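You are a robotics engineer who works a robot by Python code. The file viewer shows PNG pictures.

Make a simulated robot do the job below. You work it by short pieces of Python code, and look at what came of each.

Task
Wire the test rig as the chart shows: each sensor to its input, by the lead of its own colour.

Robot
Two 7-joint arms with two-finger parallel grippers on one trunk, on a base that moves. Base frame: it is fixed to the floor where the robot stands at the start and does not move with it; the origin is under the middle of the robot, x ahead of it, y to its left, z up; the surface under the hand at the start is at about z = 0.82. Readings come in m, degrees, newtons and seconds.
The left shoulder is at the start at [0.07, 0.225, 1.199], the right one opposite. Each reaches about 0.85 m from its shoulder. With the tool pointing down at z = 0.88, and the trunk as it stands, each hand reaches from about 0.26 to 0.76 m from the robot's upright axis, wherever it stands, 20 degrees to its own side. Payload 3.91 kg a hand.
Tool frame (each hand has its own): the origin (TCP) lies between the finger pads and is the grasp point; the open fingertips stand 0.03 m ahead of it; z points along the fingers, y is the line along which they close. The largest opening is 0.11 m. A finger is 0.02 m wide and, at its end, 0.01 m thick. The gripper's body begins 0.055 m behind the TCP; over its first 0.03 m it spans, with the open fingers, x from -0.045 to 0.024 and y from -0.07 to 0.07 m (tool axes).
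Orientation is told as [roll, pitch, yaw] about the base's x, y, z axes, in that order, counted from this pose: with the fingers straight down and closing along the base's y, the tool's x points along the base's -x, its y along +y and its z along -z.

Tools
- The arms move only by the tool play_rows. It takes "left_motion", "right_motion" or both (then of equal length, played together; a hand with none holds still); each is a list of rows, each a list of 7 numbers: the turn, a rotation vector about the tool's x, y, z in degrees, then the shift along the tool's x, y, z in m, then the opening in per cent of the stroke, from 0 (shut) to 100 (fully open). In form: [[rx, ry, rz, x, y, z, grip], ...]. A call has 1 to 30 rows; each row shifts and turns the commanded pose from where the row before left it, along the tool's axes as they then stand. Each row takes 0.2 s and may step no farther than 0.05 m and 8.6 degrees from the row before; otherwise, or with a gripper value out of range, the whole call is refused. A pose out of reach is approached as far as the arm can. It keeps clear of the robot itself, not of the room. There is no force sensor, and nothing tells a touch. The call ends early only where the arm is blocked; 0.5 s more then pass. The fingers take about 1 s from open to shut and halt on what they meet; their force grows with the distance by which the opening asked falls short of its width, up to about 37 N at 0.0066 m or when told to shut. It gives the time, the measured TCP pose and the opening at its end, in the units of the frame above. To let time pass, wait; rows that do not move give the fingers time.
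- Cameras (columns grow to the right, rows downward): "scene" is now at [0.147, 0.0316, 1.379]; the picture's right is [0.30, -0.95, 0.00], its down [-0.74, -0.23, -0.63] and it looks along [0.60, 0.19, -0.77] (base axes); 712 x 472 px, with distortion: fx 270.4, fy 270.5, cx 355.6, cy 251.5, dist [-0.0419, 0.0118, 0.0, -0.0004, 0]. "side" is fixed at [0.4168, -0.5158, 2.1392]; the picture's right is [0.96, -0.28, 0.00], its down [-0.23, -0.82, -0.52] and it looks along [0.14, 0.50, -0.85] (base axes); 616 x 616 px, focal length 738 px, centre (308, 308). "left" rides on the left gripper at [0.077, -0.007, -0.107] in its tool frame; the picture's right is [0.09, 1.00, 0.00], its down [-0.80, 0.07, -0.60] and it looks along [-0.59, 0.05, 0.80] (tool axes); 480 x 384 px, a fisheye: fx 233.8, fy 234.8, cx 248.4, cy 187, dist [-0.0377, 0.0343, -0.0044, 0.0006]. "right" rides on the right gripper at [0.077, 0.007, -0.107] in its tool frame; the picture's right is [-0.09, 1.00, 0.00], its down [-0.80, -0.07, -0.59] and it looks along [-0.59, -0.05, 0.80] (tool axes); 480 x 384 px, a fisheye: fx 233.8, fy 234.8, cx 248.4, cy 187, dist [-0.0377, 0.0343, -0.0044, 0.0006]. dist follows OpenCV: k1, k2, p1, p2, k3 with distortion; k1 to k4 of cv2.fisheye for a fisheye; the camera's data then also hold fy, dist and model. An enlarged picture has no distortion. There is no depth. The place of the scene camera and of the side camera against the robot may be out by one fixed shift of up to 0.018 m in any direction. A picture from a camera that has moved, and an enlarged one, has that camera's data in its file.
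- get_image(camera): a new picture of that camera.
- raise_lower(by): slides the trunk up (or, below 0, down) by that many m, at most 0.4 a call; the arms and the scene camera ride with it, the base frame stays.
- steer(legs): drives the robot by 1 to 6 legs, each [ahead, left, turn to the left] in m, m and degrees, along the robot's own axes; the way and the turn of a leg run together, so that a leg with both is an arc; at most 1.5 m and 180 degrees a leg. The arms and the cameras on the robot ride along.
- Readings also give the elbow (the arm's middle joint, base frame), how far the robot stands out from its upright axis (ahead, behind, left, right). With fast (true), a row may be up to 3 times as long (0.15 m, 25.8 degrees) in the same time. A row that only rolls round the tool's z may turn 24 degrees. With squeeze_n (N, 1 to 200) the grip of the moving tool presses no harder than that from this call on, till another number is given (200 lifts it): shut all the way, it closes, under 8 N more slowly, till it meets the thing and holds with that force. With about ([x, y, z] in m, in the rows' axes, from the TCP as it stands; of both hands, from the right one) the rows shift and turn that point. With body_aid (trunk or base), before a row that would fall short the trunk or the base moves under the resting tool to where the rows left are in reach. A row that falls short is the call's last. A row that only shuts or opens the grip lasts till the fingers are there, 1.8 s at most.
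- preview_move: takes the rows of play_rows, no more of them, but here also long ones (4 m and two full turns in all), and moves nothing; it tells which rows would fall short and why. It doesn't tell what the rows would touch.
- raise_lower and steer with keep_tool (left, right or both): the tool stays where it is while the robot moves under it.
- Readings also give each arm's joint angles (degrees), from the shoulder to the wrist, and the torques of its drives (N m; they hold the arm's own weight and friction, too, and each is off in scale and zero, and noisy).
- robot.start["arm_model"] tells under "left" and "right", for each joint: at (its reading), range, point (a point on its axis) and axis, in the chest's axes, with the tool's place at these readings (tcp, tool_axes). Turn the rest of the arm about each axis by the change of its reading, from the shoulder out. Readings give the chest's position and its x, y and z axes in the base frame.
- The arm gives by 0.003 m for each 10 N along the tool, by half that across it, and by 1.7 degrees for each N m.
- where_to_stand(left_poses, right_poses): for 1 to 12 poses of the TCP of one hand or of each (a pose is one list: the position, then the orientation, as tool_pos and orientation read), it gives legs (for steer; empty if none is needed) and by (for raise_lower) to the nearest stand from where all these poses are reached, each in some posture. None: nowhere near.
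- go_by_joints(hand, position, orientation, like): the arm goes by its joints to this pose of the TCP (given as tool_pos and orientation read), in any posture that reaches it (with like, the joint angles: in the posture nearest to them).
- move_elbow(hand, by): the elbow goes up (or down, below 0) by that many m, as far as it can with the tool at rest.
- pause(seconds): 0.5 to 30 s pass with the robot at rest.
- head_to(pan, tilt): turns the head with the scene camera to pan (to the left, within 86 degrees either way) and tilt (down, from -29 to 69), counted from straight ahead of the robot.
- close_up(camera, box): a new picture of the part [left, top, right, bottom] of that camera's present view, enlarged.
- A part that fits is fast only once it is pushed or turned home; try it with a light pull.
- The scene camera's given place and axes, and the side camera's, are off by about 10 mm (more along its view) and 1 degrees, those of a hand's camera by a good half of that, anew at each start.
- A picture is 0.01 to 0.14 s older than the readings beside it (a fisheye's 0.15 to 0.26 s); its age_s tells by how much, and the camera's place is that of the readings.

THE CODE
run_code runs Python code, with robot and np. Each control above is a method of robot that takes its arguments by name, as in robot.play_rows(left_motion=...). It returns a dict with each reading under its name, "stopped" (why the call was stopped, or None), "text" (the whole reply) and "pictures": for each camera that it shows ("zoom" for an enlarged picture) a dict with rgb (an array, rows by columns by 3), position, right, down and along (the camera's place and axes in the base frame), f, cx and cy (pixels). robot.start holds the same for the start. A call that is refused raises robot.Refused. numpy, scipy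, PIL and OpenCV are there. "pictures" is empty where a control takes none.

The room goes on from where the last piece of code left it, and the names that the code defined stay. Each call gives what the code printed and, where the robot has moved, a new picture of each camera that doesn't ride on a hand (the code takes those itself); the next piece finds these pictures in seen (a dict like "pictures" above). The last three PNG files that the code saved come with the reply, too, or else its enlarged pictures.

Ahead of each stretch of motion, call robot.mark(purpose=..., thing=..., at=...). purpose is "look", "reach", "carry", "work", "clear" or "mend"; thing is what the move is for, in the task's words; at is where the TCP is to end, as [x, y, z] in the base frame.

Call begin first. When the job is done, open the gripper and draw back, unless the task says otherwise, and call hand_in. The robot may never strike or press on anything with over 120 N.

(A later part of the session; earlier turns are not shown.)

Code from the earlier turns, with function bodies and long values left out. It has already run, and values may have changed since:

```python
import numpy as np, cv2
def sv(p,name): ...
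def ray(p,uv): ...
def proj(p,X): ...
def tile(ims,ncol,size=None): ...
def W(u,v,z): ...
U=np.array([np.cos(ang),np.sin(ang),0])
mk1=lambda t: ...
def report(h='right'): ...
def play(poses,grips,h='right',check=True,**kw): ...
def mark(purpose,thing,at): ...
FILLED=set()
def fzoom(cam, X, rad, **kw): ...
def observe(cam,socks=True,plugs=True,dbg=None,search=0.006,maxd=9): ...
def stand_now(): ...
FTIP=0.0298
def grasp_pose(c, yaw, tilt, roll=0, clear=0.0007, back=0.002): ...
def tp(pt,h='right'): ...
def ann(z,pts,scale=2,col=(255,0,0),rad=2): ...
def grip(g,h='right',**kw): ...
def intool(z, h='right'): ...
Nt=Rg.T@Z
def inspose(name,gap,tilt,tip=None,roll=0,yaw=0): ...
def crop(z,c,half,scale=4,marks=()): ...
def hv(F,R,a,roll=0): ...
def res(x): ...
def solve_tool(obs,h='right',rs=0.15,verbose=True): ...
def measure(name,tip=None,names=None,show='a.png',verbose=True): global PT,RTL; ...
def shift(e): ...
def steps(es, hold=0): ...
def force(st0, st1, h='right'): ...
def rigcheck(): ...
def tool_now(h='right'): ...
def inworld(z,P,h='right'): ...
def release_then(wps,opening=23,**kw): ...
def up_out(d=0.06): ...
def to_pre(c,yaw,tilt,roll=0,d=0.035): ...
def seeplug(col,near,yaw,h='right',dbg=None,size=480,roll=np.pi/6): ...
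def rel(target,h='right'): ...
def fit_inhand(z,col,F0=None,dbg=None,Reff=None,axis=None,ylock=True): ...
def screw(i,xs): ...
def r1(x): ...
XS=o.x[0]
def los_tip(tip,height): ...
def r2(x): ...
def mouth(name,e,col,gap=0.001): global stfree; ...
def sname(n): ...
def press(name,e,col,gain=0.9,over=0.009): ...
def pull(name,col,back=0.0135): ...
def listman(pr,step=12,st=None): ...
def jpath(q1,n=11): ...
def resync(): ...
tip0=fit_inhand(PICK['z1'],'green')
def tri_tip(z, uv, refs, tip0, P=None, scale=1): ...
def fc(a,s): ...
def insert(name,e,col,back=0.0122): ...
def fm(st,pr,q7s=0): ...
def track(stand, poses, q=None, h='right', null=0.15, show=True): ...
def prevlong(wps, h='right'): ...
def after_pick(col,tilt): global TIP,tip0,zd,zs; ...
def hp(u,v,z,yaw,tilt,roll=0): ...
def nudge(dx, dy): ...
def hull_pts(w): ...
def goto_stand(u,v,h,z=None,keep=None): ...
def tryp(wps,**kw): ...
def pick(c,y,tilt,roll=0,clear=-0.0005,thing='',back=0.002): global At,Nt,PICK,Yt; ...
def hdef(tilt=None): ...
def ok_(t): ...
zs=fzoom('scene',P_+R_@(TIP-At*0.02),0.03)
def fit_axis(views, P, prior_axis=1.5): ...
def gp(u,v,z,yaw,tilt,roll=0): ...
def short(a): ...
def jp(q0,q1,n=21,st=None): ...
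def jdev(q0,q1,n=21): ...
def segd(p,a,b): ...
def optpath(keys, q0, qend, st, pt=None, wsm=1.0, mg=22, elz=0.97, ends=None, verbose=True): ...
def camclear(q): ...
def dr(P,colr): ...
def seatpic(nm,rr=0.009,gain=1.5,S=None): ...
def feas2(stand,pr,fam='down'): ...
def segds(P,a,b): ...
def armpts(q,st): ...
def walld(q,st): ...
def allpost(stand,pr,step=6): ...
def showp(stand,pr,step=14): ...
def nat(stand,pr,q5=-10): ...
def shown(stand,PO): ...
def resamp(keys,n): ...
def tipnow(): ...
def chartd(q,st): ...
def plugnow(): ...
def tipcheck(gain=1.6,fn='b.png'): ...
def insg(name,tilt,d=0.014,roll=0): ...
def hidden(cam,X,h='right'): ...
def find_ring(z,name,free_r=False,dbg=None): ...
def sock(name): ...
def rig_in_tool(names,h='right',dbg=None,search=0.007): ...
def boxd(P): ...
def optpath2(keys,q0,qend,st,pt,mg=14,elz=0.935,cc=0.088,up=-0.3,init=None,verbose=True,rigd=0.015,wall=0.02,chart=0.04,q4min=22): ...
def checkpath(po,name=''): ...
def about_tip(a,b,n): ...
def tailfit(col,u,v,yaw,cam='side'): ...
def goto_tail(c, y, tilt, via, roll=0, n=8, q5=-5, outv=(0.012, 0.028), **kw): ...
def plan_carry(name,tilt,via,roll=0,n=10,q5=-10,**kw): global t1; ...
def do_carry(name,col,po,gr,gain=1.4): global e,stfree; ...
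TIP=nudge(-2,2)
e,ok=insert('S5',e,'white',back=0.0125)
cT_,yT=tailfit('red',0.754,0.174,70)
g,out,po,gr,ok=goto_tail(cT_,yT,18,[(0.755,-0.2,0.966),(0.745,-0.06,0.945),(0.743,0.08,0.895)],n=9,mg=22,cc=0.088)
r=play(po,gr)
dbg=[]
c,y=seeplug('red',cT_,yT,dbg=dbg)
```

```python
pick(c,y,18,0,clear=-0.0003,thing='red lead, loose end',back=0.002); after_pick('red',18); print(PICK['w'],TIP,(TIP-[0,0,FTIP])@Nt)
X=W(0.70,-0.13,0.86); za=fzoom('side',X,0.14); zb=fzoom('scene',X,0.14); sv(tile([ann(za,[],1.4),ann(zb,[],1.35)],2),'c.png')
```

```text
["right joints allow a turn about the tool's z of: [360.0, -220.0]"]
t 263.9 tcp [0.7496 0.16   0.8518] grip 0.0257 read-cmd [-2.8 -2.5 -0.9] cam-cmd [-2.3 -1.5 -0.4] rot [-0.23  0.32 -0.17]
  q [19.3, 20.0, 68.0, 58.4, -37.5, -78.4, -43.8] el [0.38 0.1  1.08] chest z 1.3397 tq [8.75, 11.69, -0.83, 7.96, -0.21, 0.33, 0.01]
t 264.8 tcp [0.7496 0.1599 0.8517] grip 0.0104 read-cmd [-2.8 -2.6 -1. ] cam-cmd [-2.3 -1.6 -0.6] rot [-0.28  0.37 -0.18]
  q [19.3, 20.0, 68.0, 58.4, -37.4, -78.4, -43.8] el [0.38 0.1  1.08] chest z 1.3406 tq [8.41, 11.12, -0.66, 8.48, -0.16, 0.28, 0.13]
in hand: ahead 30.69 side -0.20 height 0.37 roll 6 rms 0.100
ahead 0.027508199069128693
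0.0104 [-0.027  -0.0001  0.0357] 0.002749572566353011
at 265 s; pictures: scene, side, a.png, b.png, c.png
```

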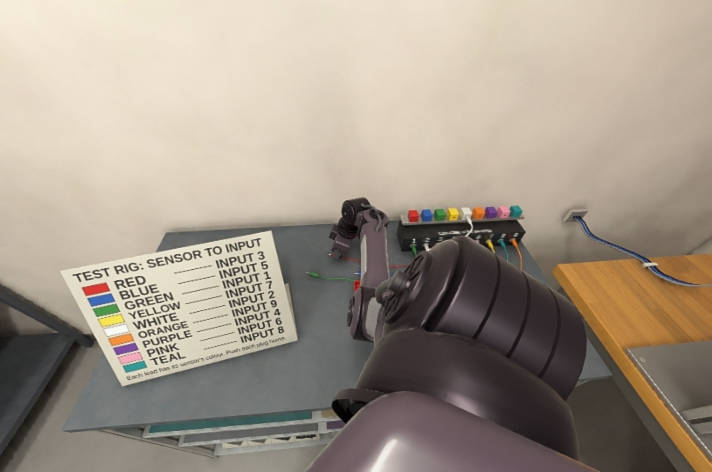

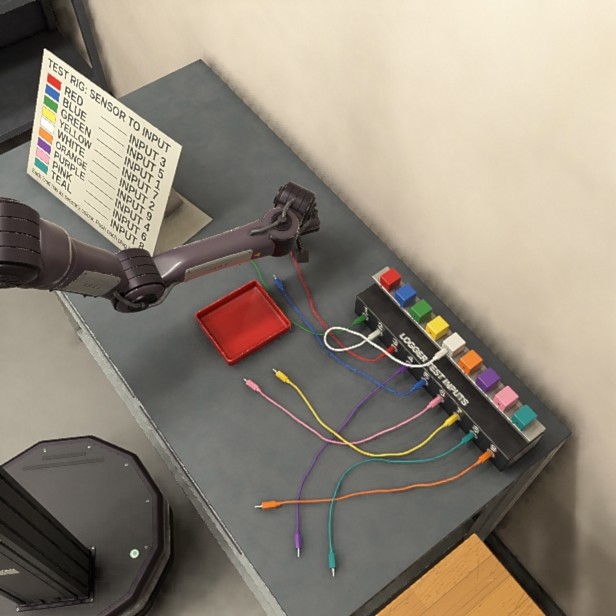

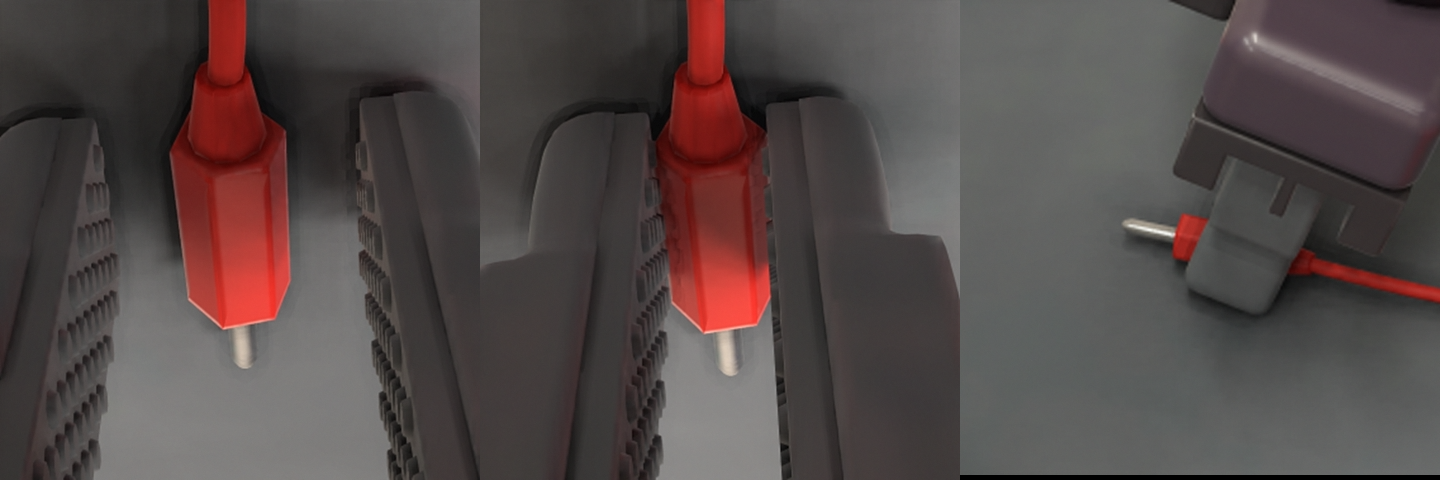

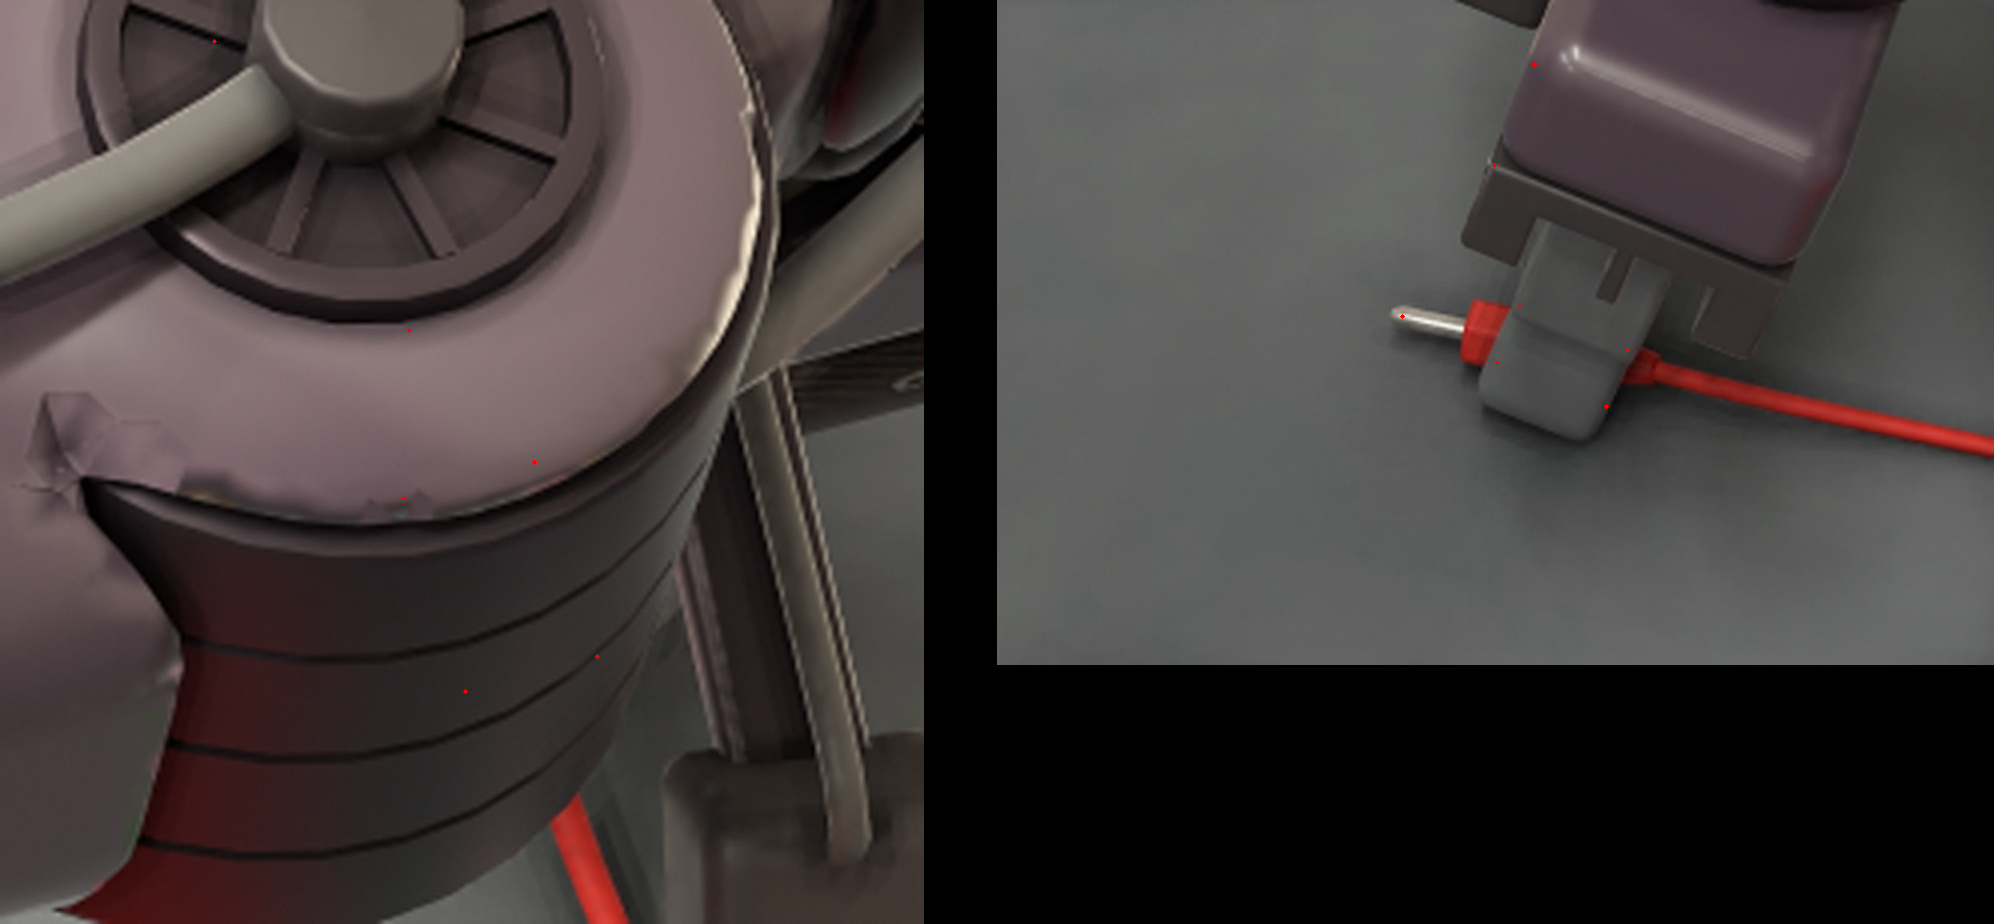

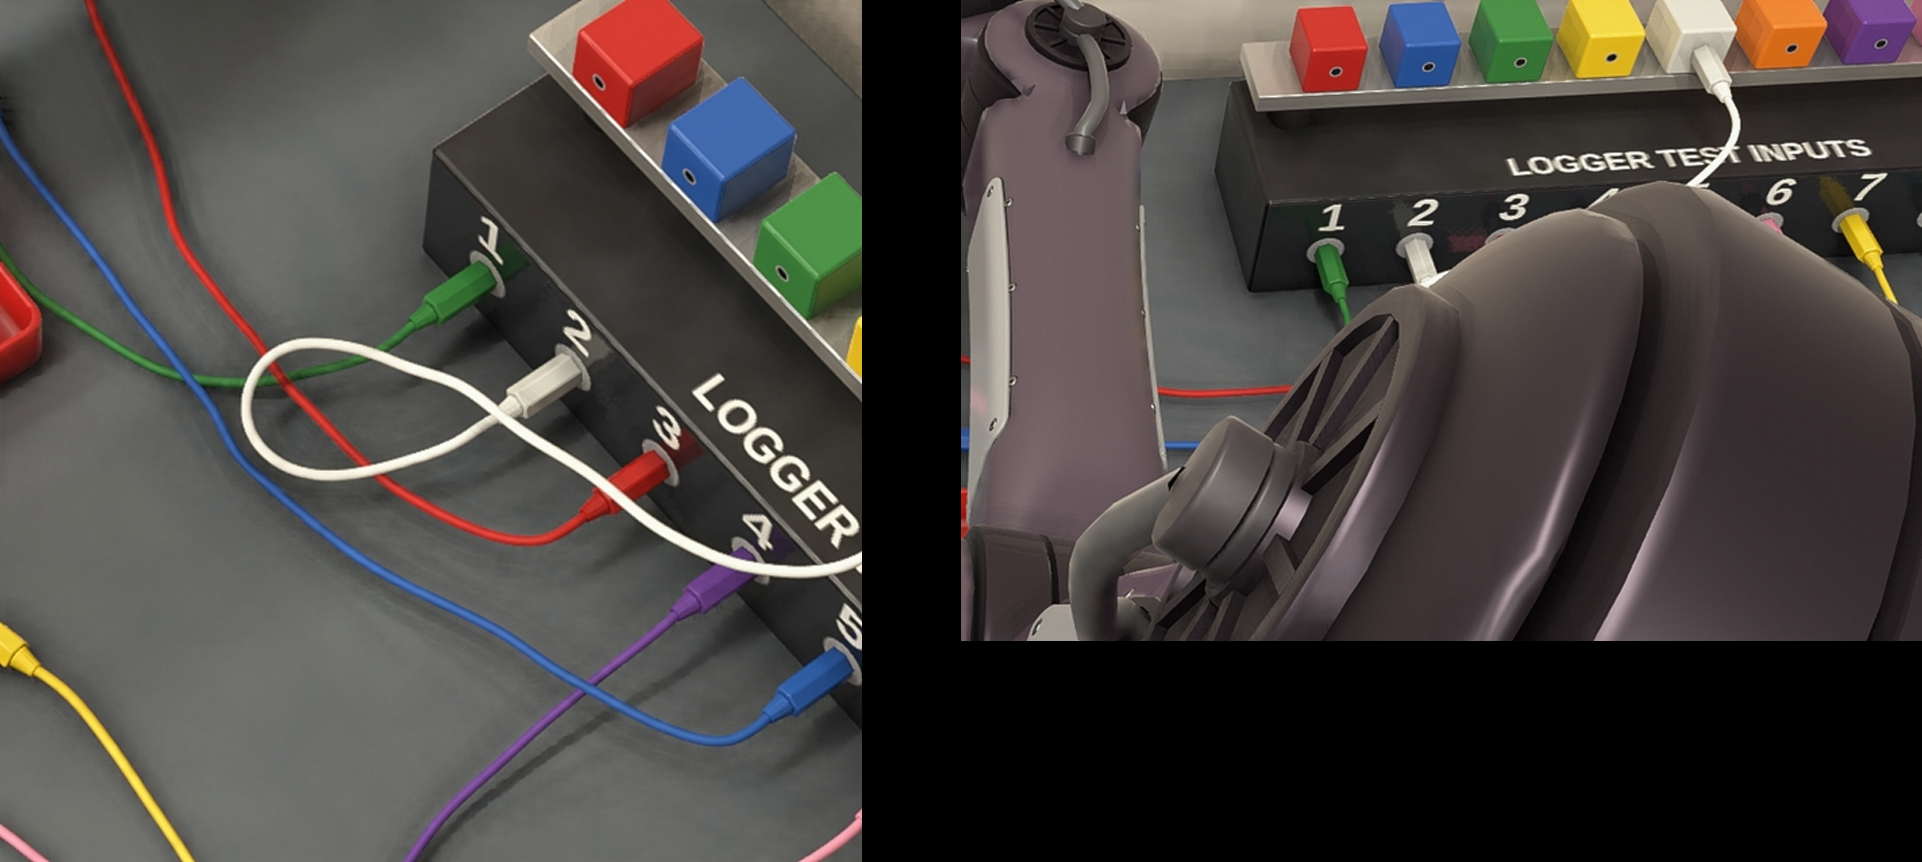

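```python
TIP=los_tip(tip0,0.0026)
po,gr,ok=plan_carry('S1',18,[(0.738,0.12,0.895),(0.71,0.02,0.96),(0.70,-0.07,0.965)],n=8,cc=0.088,mg=24)
assert ok
do_carry('S1','red',po,gr,1.3)
```

```text
[0.747 0.145 0.87 ] [ 18.  15.  70.  73. -36. -85. -43.] plug [ 0.38  0.92 -0.04] fing [ 0.16  0.23 -0.96] elz 1.07 cam 0.098
[0.737 0.116 0.897] [ 16.  11.  72.  84. -34. -88. -41.] plug [ 0.48  0.88 -0.05] fing [ 0.22  0.18 -0.96] elz 1.06 cam 0.095
[0.728 0.083 0.919] [ 14.   8.  74.  92. -31. -90. -40.] plug [ 0.58  0.81 -0.05] fing [ 0.28  0.13 -0.95] elz 1.06 cam 0.092
[0.719 0.051 0.94 ] [ 12.   7.  76.  99. -28. -91. -38.] plug [ 0.68  0.74 -0.03] fing [ 0.33  0.08 -0.94] elz 1.05 cam 0.091
[0.71  0.017 0.96 ] [ 10.   5.  78. 104. -25. -91. -37.] plug [ 0.77  0.64 -0.01] fing [ 0.37  0.02 -0.93] elz 1.05 cam 0.089
[ 0.705 -0.023  0.963] [  8.   6.  81. 105. -22. -90. -34.] plug [0.85 0.52 0.01] fing [ 0.39 -0.03 -0.92] elz 1.05 cam 0.089
[ 0.701 -0.063  0.964] [  6.   7.  84. 104. -19. -89. -31.] plug [0.93 0.38 0.02] fing [ 0.39 -0.07 -0.92] elz 1.05 cam 0.088
[ 0.727 -0.084  0.95 ] [  7.  13.  85.  95. -15. -87. -24.] plug [0.98 0.21 0.04] fing [ 0.37 -0.06 -0.93] elz 1.05 cam 0.088
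OK
 rows 17 rig/tray gap [80 90 88 89 95 99 87 73 72 65 50 40 35 27 19 19 19] wall min 0.125 low 0.833
["right joints allow a turn about the tool's z of: [360.0, -270.0]"]
t 268.4 tcp [ 0.7489 -0.0927  0.9591] grip 0.0103 read-cmd [-1.3 -2.3  1. ] cam-cmd [-0.5 -1.9  0.8] rot [-0.16  0.29 -0.15]
  q [8.9, 22.4, 85.6, 80.7, -16.2, -87.5, -10.6] el [0.37 0.05 1.07] chest z 1.3413 tq [3.3, 12.7, -0.76, 9.17, -0.06, 0.26, -0.07]
camclear 0.08377997683316393
seen ['R1', 'R2', 'R3', 'R4', 'R5', 'R8', 'S1', 'S2', 'S3', 'S4', 'S6', 'S7', 'S8'] res mrad [0.12 0.13 0.19 0.19 0.27 0.04 0.32 0.13 0.23 0.23 0.05 0.16 0.13] dp [-0.4  0.8 -0.2] dr [0.03 0.07 0.04]
S1 tip-socket (in,left,up) mm [-10.42  -1.42   0.51] axis yaw -0.09 pitch -0.31 seen-cmd [-1.28 -1.32  0.71]
at 268 s; pictures: scene, side, a.png, b.png
```

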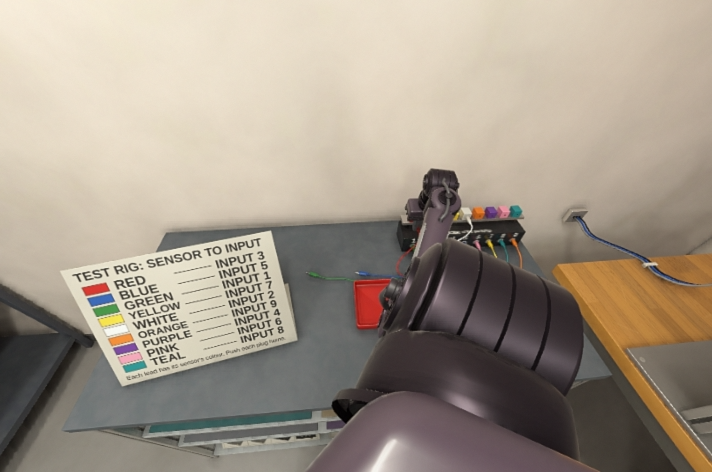

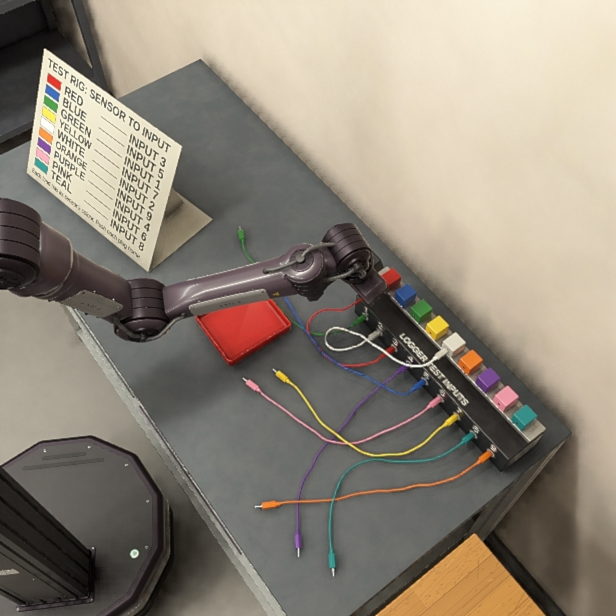

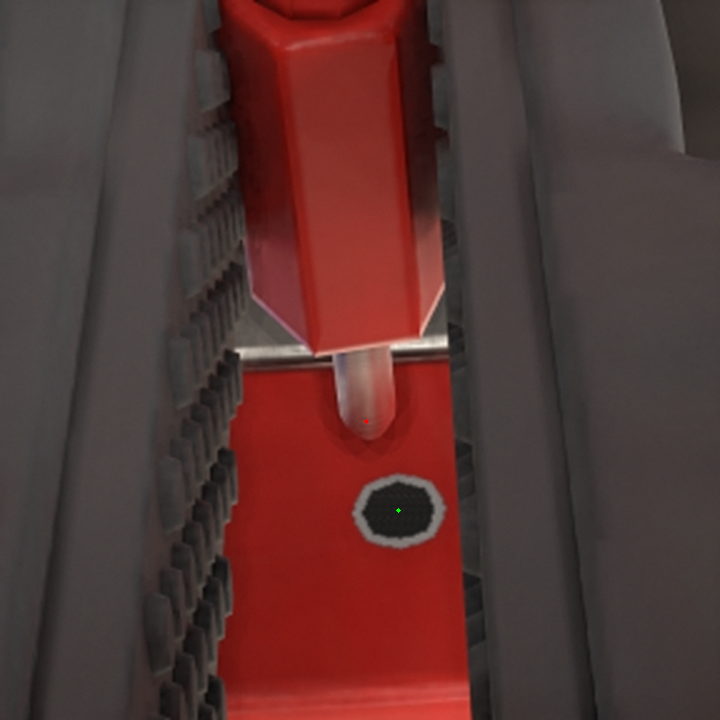

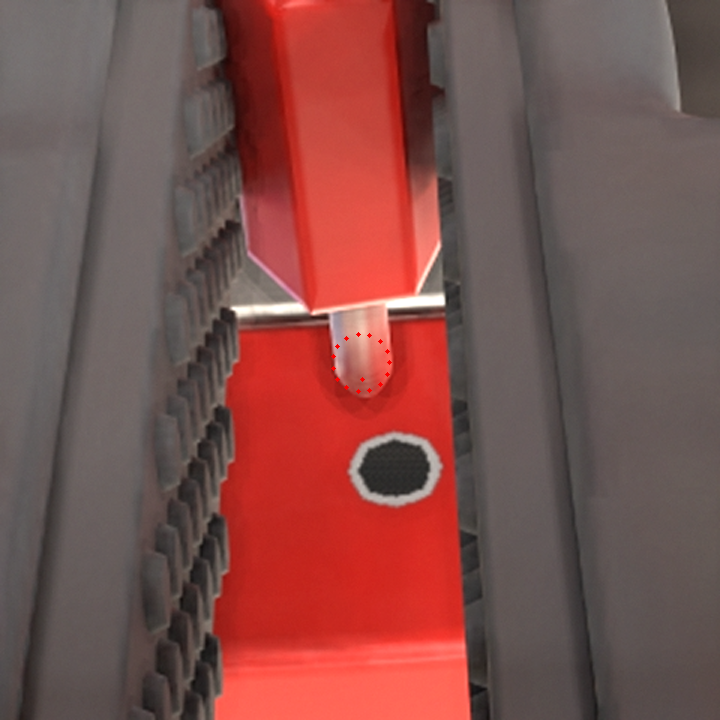

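```python
def seat(name,col,dx=0,dy=0,back=0.0125):
    global TIP,e,ok
    TIP=nudge(dx,dy); FILLED.add(name); e=measure(name,show=None,verbose=False)
    e,ok=insert(name,e,col,back=back)
    if not ok: FILLED.discard(name)
seat('S1','red',2,5)
```

```text
S1 tip-socket (in,left,up) mm [-10.2   -1.34   0.74] axis yaw -0.09 pitch -0.32 seen-cmd [-1.24 -1.34  0.7 ]
["right joints allow a turn about the tool's z of: [360.0, -270.0]"]
t 269.6 tcp [ 0.7575 -0.0922  0.9589] grip 0.0103 read-cmd [-1.9 -3.2  1.5] cam-cmd [-3.  -1.4  0.5] rot [-0.03  0.34 -0.23]
  q [9.0, 23.7, 84.6, 78.7, -15.7, -86.8, -10.3] el [0.38 0.04 1.08] chest z 1.3413 tq [3.15, 14.55, -0.38, 8.54, -0.11, 0.34, -0.06]
seen ['R1', 'R2', 'R3', 'R4', 'R5', 'S2', 'S3', 'S4', 'S6', 'S7', 'S8'] res mrad [0.57 0.38 0.21 0.2  0.2  0.1  0.05 0.18 0.17 0.18 0.01] dp [-0.4  1.8  0.3] dr [-0.06  0.07  0.09]
S1 tip-socket (in,left,up) mm [-2.62  0.83  0.67] axis yaw -0.07 pitch -0.34 seen-cmd [-2.86 -0.54  1.38]
["right joints allow a turn about the tool's z of: [360.0, -270.0]"]
t 270.7 tcp [ 0.7646 -0.0918  0.9592] grip 0.0103 read-cmd [-3.5 -2.1  2.4] cam-cmd [-4.6 -0.5  0.8] rot [-0.15  0.7  -0.08]
  q [9.1, 25.4, 84.0, 76.2, -15.3, -86.3, -10.1] el [0.38 0.04 1.08] chest z 1.3399 tq [3.61, 15.79, -0.95, 9.39, 0.06, 1.25, 0.08]
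S1 tip-socket (in,left,up) mm [ 3.71 -0.04  0.27] axis yaw 0.01 pitch -0.48 seen-cmd [-5.08 -0.72  1.68]
force [ 4.1 -0.9  0.3]
["right joints allow a turn about the tool's z of: [360.0, -270.0]"]
t 272.0 tcp [ 0.7741 -0.0914  0.9587] grip 0.0103 read-cmd [-10.9  -1.7   1.9] cam-cmd [-9.6 -0.6  2.4] rot [-0.04  1.52 -0.1 ]
  q [9.3, 28.4, 82.4, 71.7, -14.4, -85.9, -9.6] el [0.39 0.04 1.09] chest z 1.3399 tq [6.24, 20.47, -1.64, 11.92, -0.23, 4.06, 0.0]
S1 tip-socket (in,left,up) mm [14.01 -0.09  0.06] axis yaw -0.06 pitch -1.57 seen-cmd [-11.29  -0.76   2.16]
force [16.9 -1.4  1.7]
["right joints allow a turn about the tool's z of: [360.0, -270.0]"]
t 273.3 tcp [ 0.7725 -0.0913  0.958 ] grip 0.0103 read-cmd [-0.1 -1.6  1.2] cam-cmd [ 0.2 -0.8  0.7] rot [-0.14  0.1  -0.09]
  q [9.2, 26.3, 83.5, 74.9, -15.0, -85.3, -10.1] el [0.38 0.04 1.09] chest z 1.3398 tq [2.38, 12.6, 0.08, 8.62, -0.03, -0.58, -0.05]
S1 tip-socket (in,left,up) mm [13.63  0.03  0.41] axis yaw 0.02 pitch -0.05 seen-cmd [ 0.13 -0.63  1.53]
force [-5.   0.4  1.2]
HOLDS
at 273 s; pictures: scene, side, a.png
```

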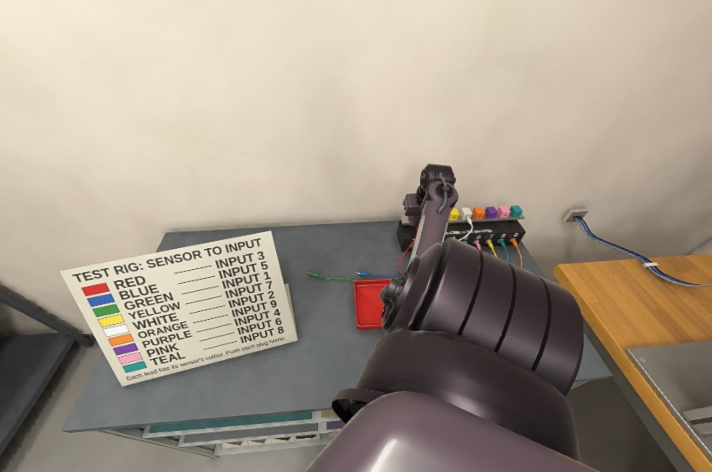

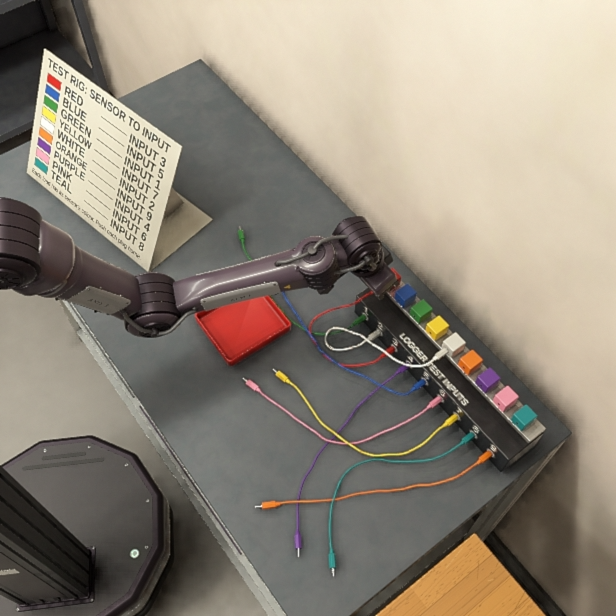

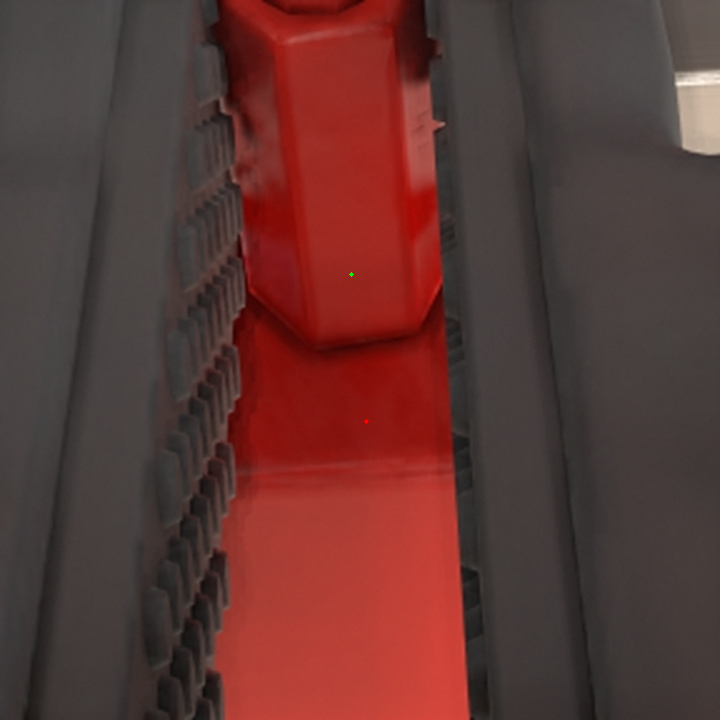

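```python
cT_,yT=tailfit('blue',0.672,0.095,84,cam='scene')
g,out,po,gr,ok=goto_tail(cT_,yT,18,[(0.735,-0.025,0.955),(0.69,0.06,0.91)],n=7,mg=20,cc=0.088,q5=-15)
assert ok
gr=[23 if i<4 else 19 for i in range(len(gr))]
mark('clear','red plug in the red sensor',out[0]); grip(23)
mark('reach','blue lead, loose end',g[0]); r=play(po,gr); assert not r['stopped']
dbg=[]; c,y=seeplug('blue',cT_,yT,dbg=dbg); sv(tile(dbg+[fzoom('right',c,0.07)['rgb']],2),'a.png')
```

```text
blue scene [0.672  0.087  0.8263] yaw 76.0 fit 0.17
[ 0.758 -0.063  0.955] [ 10.  17.  83.  90. -16. -87. -24.] plug [0.96 0.26 0.07] fing [ 0.39 -0.01 -0.92] elz 1.06 cam 0.088
[ 0.742 -0.036  0.955] [ 12.  12.  83.  96. -17. -88. -35.] plug [0.9  0.44 0.06] fing [ 0.4   0.02 -0.92] elz 1.06 cam 0.091
[ 0.727 -0.011  0.947] [ 13.   9.  82.  98. -17. -90. -44.] plug [0.81 0.58 0.03] fing [ 0.37  0.06 -0.93] elz 1.05 cam 0.095
[0.714 0.014 0.934] [ 15.   6.  82.  98. -17. -91. -52.] plug [0.72 0.7  0.01] fing [ 0.33  0.11 -0.94] elz 1.05 cam 0.098
[0.701 0.039 0.921] [ 17.   4.  82.  98. -17. -93. -60.] plug [ 0.6   0.8  -0.01] fing [ 0.28  0.16 -0.95] elz 1.06 cam 0.102
[0.689 0.062 0.906] [ 18.   3.  82.  97. -18. -95. -68.] plug [ 0.48  0.88 -0.02] fing [ 0.22  0.21 -0.95] elz 1.06 cam 0.105
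[0.678 0.076 0.881] [ 19.   2.  83.  93. -17. -96. -75.] plug [ 0.36  0.93 -0.02] fing [ 0.15  0.26 -0.96] elz 1.06 cam 0.108
OK
 rows 14 rig/tray gap [ 1 12 17 21 29 41 61 74 83 67 46 28 17 13] wall min 0.138 low 0.850
t 274.3 tcp [ 0.773  -0.0929  0.9576] grip 0.0256 read-cmd [ 0.5 -3.2  0.8] cam-cmd [-0.  -1.7  1.3] rot [-0.26  0.12 -0.13]
  q [9.2, 26.2, 83.6, 75.0, -15.1, -85.4, -10.1] el [0.38 0.04 1.09] chest z 1.3408 tq [2.65, 15.02, -0.64, 8.92, -0.11, 0.23, -0.03]
["right joints allow a turn about the tool's z of: [50.0, -140.0]"]
t 277.4 tcp [0.6681 0.0732 0.8823] grip 0.0206 read-cmd [-1.2 -2.9  0.4] cam-cmd [-2.2 -0.8  1.3] rot [-0.24  0.35  0.05]
  q [22.2, 7.8, 92.6, 82.1, -50.1, -97.4, -57.5] el [0.34 0.14 1.07] chest z 1.3408 tq [6.0, 8.36, -2.99, 7.27, -0.23, 0.21, 0.05]
plug [0.6716 0.086  0.8263] yaw 77.8 fit 0.26 off [-0.3 -1.   0. ]
at 277 s; pictures: scene, side, a.png
```

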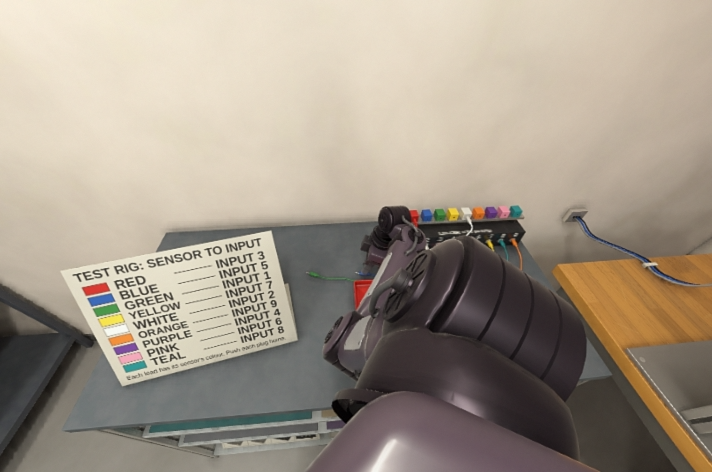

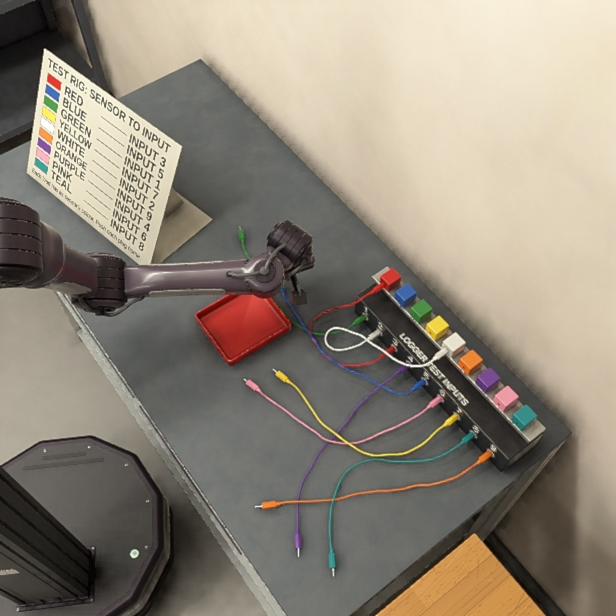

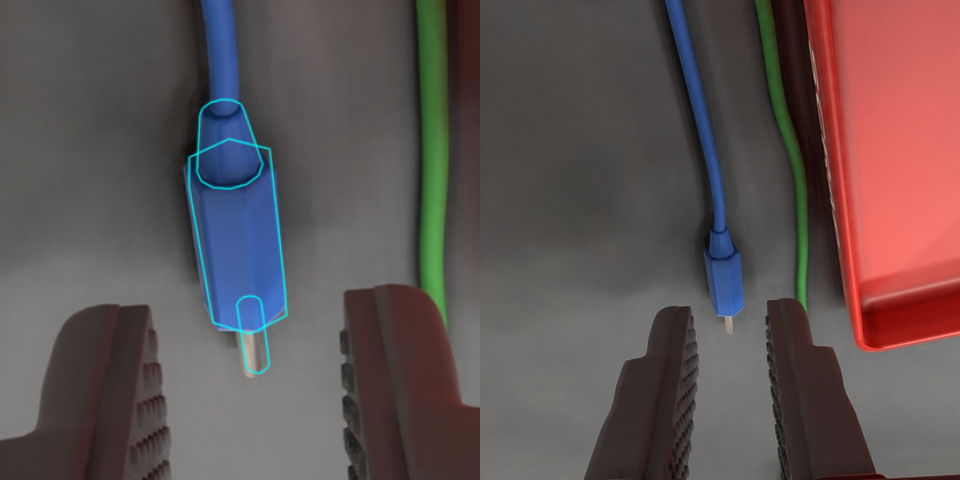

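```python
pick(c+U*0.0005,y,18,0,clear=-0.0003,thing='blue lead, loose end',back=0.002); after_pick('blue',18); print(PICK['w'],TIP,(TIP-[0,0,FTIP])@Nt)
po,gr,ok=plan_carry('S2',18,[(0.672,0.05,0.90),(0.67,-0.03,0.975),(0.685,-0.11,0.975)],n=8,cc=0.088,mg=22)
```

```text
["right joints allow a turn about the tool's z of: [350.0, -150.0]"]
t 278.7 tcp [0.6686 0.0741 0.8513] grip 0.0206 read-cmd [-2.8 -2.8  0.5] cam-cmd [-2.1 -1.  -0.4] rot [-0.17  0.41 -0.13]
  q [18.1, 9.2, 90.3, 76.0, -49.3, -91.0, -57.9] el [0.33 0.12 1.06] chest z 1.3408 tq [5.41, 9.98, -1.8, 7.28, -0.27, 0.31, -0.1]
t 279.6 tcp [0.6684 0.0737 0.8517] grip 0.0106 read-cmd [-3.1 -3.2  0.9] cam-cmd [-2.3 -1.3  0. ] rot [-0.21  0.44 -0.13]
  q [18.1, 9.1, 90.4, 76.1, -49.3, -91.1, -57.9] el [0.33 0.12 1.06] chest z 1.3408 tq [5.91, 9.05, -2.58, 7.6, -0.33, 0.18, 0.01]
in hand: ahead 38.89 side -0.20 height -6.00 roll -6 rms 0.241
ahead 0.02638658683948603
0.0106 [-0.0261  0.0003  0.0347] 0.003378476060922673
[0.673 0.066 0.875] [ 18.   4.  89.  90. -46. -93. -55.] plug [ 0.33  0.94 -0.04] fing [ 0.17  0.22 -0.96] elz 1.06 cam 0.098
[0.672 0.043 0.907] [ 18.   2.  89.  99. -42. -93. -52.] plug [ 0.47  0.88 -0.05] fing [ 0.26  0.16 -0.95] elz 1.06 cam 0.097
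[0.671 0.014 0.933] [ 16.   1.  89. 105. -38. -93. -49.] plug [ 0.6   0.8  -0.04] fing [ 0.32  0.1  -0.94] elz 1.05 cam 0.095
[ 0.67  -0.014  0.96 ] [ 14.   1.  89. 109. -34. -93. -46.] plug [ 0.71  0.7  -0.03] fing [ 0.37  0.03 -0.93] elz 1.05 cam 0.093
[ 0.673 -0.047  0.975] [ 12.   3.  90. 110. -29. -93. -42.] plug [ 0.81  0.59 -0.  ] fing [ 0.39 -0.02 -0.92] elz 1.05 cam 0.091
[ 0.68  -0.085  0.975] [ 10.   7.  91. 107. -24. -92. -39.] plug [0.89 0.45 0.01] fing [ 0.38 -0.06 -0.92] elz 1.05 cam 0.089
[ 0.696 -0.115  0.968] [  8.  12.  92. 100. -18. -91. -35.] plug [0.95 0.31 0.02] fing [ 0.37 -0.07 -0.93] elz 1.05 cam 0.088
[ 0.727 -0.13   0.95 ] [  8.  18.  91.  89. -13. -89. -29.] plug [0.99 0.16 0.03] fing [ 0.34 -0.04 -0.94] elz 1.06 cam 0.088
OK
 rows 17 rig/tray gap [ 15  15  29  50  71  91 100  98  94  83  63  44  35  26  18  18  18] wall min 0.155 low 0.831
at 280 s; pictures: scene, side, a.png, b.png
```

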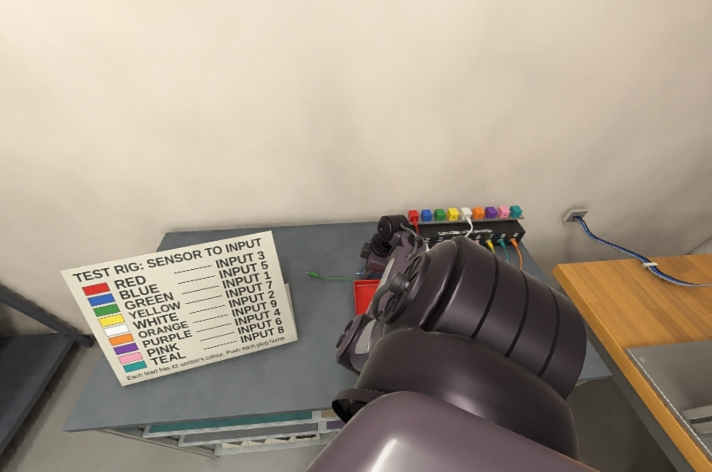

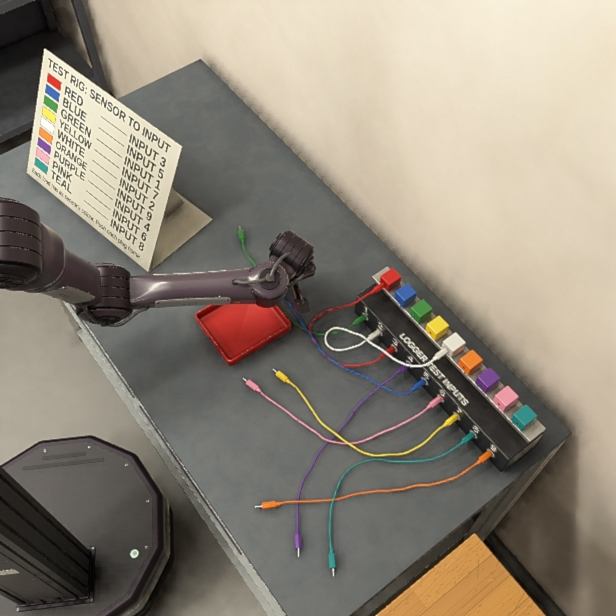

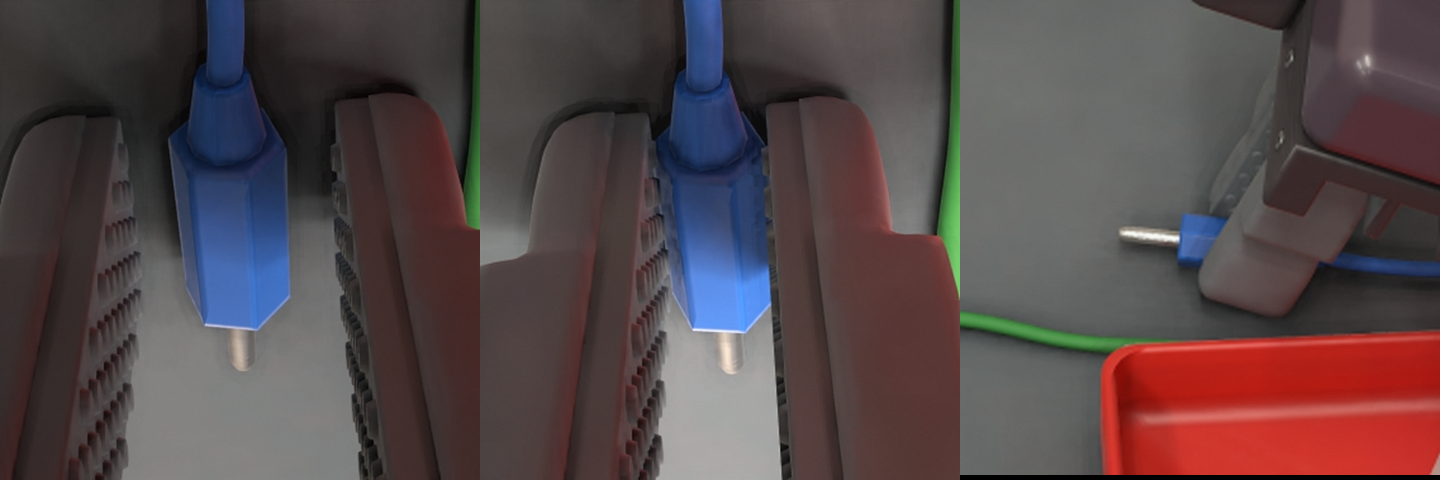

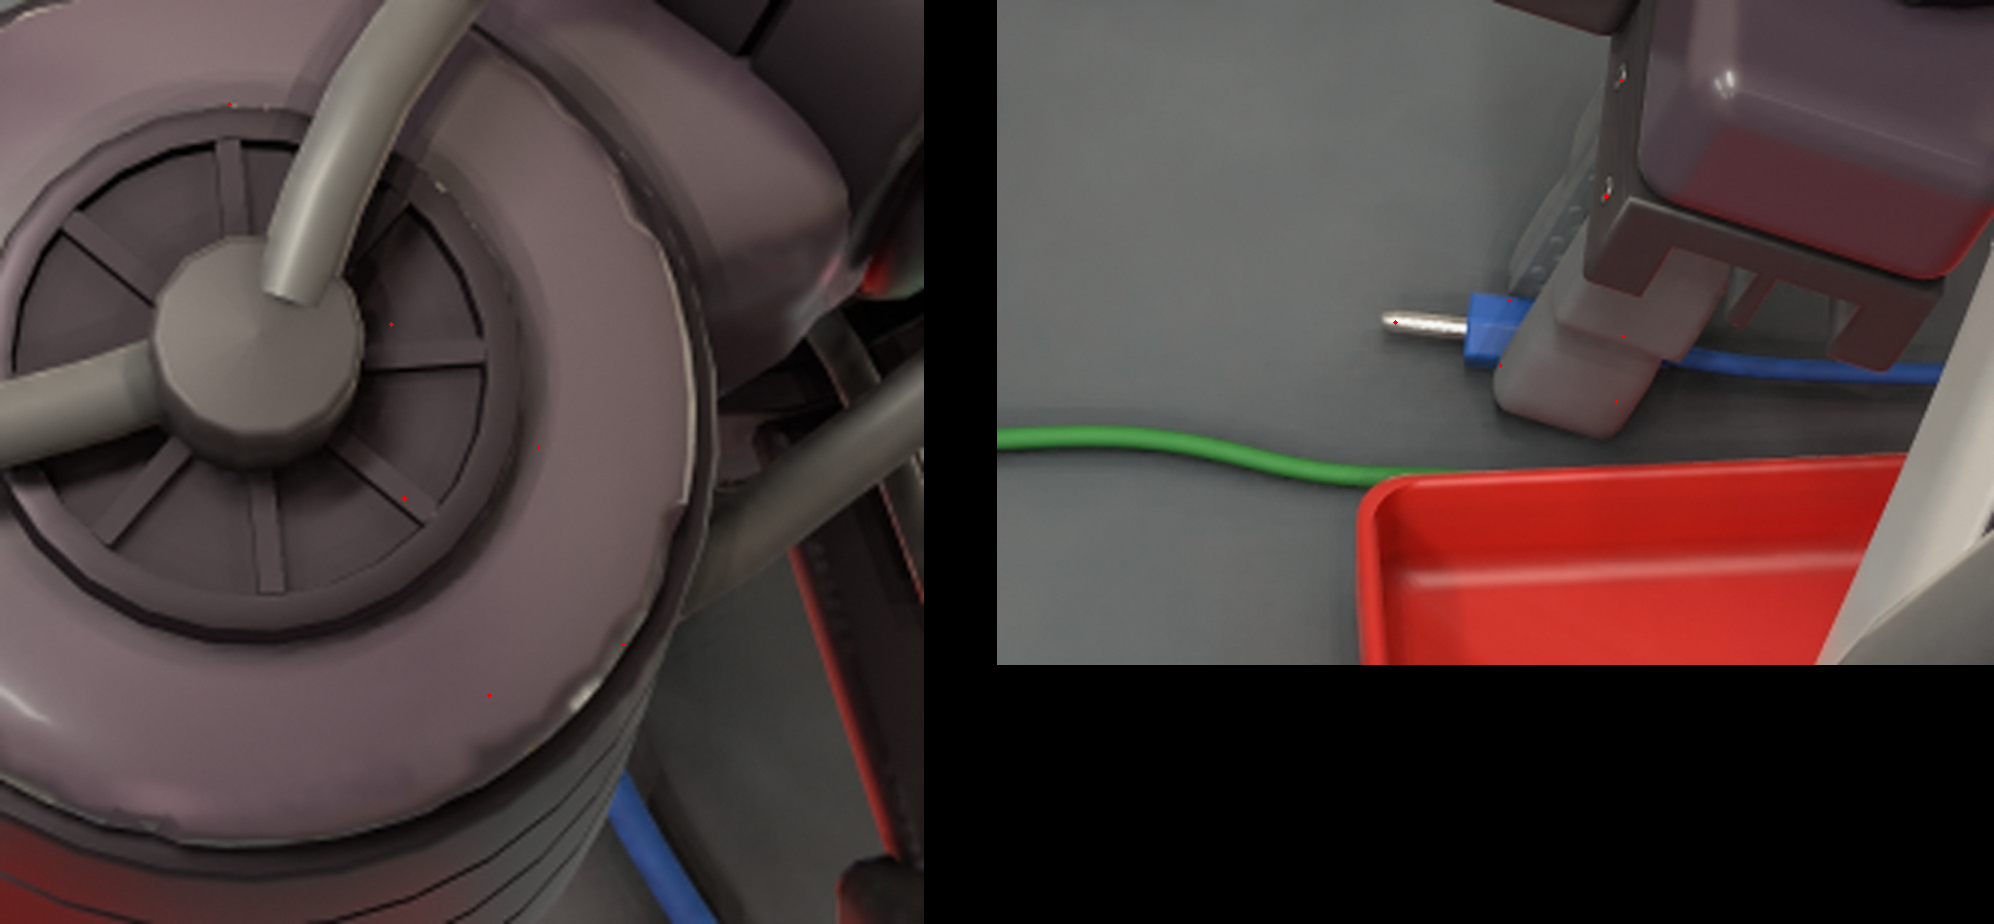

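```python
def pin_ray(px):
    global tip0
    z=intool(PICK['z1']); print('was',proj(z,tip0).round(1)); tip0=z['position']+ray(z,px)*np.linalg.norm(TIP-z['position'])
pin_ray((251,368)); P_,R_=PICK['P']
def near_screw(z,px,sc): return screw(int(np.argmin([np.linalg.norm((proj(z,P_+R_@screw(i,XS))+.5)*sc-px) for i in range(4)])),XS)
refs=[(near_screw(zs,np.array(p),1.4),p) for p in[(1622-997,73),(1608-997,188)]]
tt=tri_tip(zs,(1383-997,321),refs,tip0,scale=1.4); TIP=los_tip(tip0,((tt-[0,0,FTIP])@Nt+0.0032)/2); print(TIP)
po,gr,ok=plan_carry('S2',18,[(0.672,0.05,0.90),(0.67,-0.03,0.975),(0.685,-0.11,0.975)],n=8,cc=0.088,mg=22,verbose=False)
assert ok
do_carry('S2','blue',po,gr,1.3)
```

```text
was [253.  364.8]
height 1.99 ahead 28.87 shift [ 1.5 -4.3] res [-0.8 -2.5  0.6  0.9  0.2  1.6]
[-0.0275 -0.0001  0.036 ]
OK
 rows 17 rig/tray gap [ 15  15  28  50  70  91 102 100  96  85  65  46  36  28  19  19  19] wall min 0.156 low 0.831
["right joints allow a turn about the tool's z of: [360.0, -260.0]"]
t 283.2 tcp [ 0.7477 -0.138   0.9597] grip 0.0106 read-cmd [-2.3 -2.6  1.6] cam-cmd [-2.1 -1.9  0.1] rot [-0.1   0.28 -0.21]
  q [7.8, 26.2, 91.2, 76.1, -17.2, -86.8, -14.9] el [0.38 0.03 1.08] chest z 1.341 tq [2.41, 14.07, -0.37, 8.97, -0.18, 0.32, -0.08]
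camclear 0.08541305574803366
seen ['R1', 'R2', 'R3', 'R4', 'R5', 'R6', 'R8', 'S2', 'S4', 'S6', 'S7', 'S8', 'S9'] res mrad [0.08 0.07 0.1  0.17 0.18 0.08 0.11 0.26 0.05 0.22 0.05 0.11 0.1 ] dp [-0.1  1.  -0.1] dr [0.07 0.06 0.02]
S2 tip-socket (in,left,up) mm [-11.41  -1.33   0.55] axis yaw -0.16 pitch -0.30 seen-cmd [-2.27 -1.2   0.74]
at 283 s; pictures: scene, side, a.png, b.png
```

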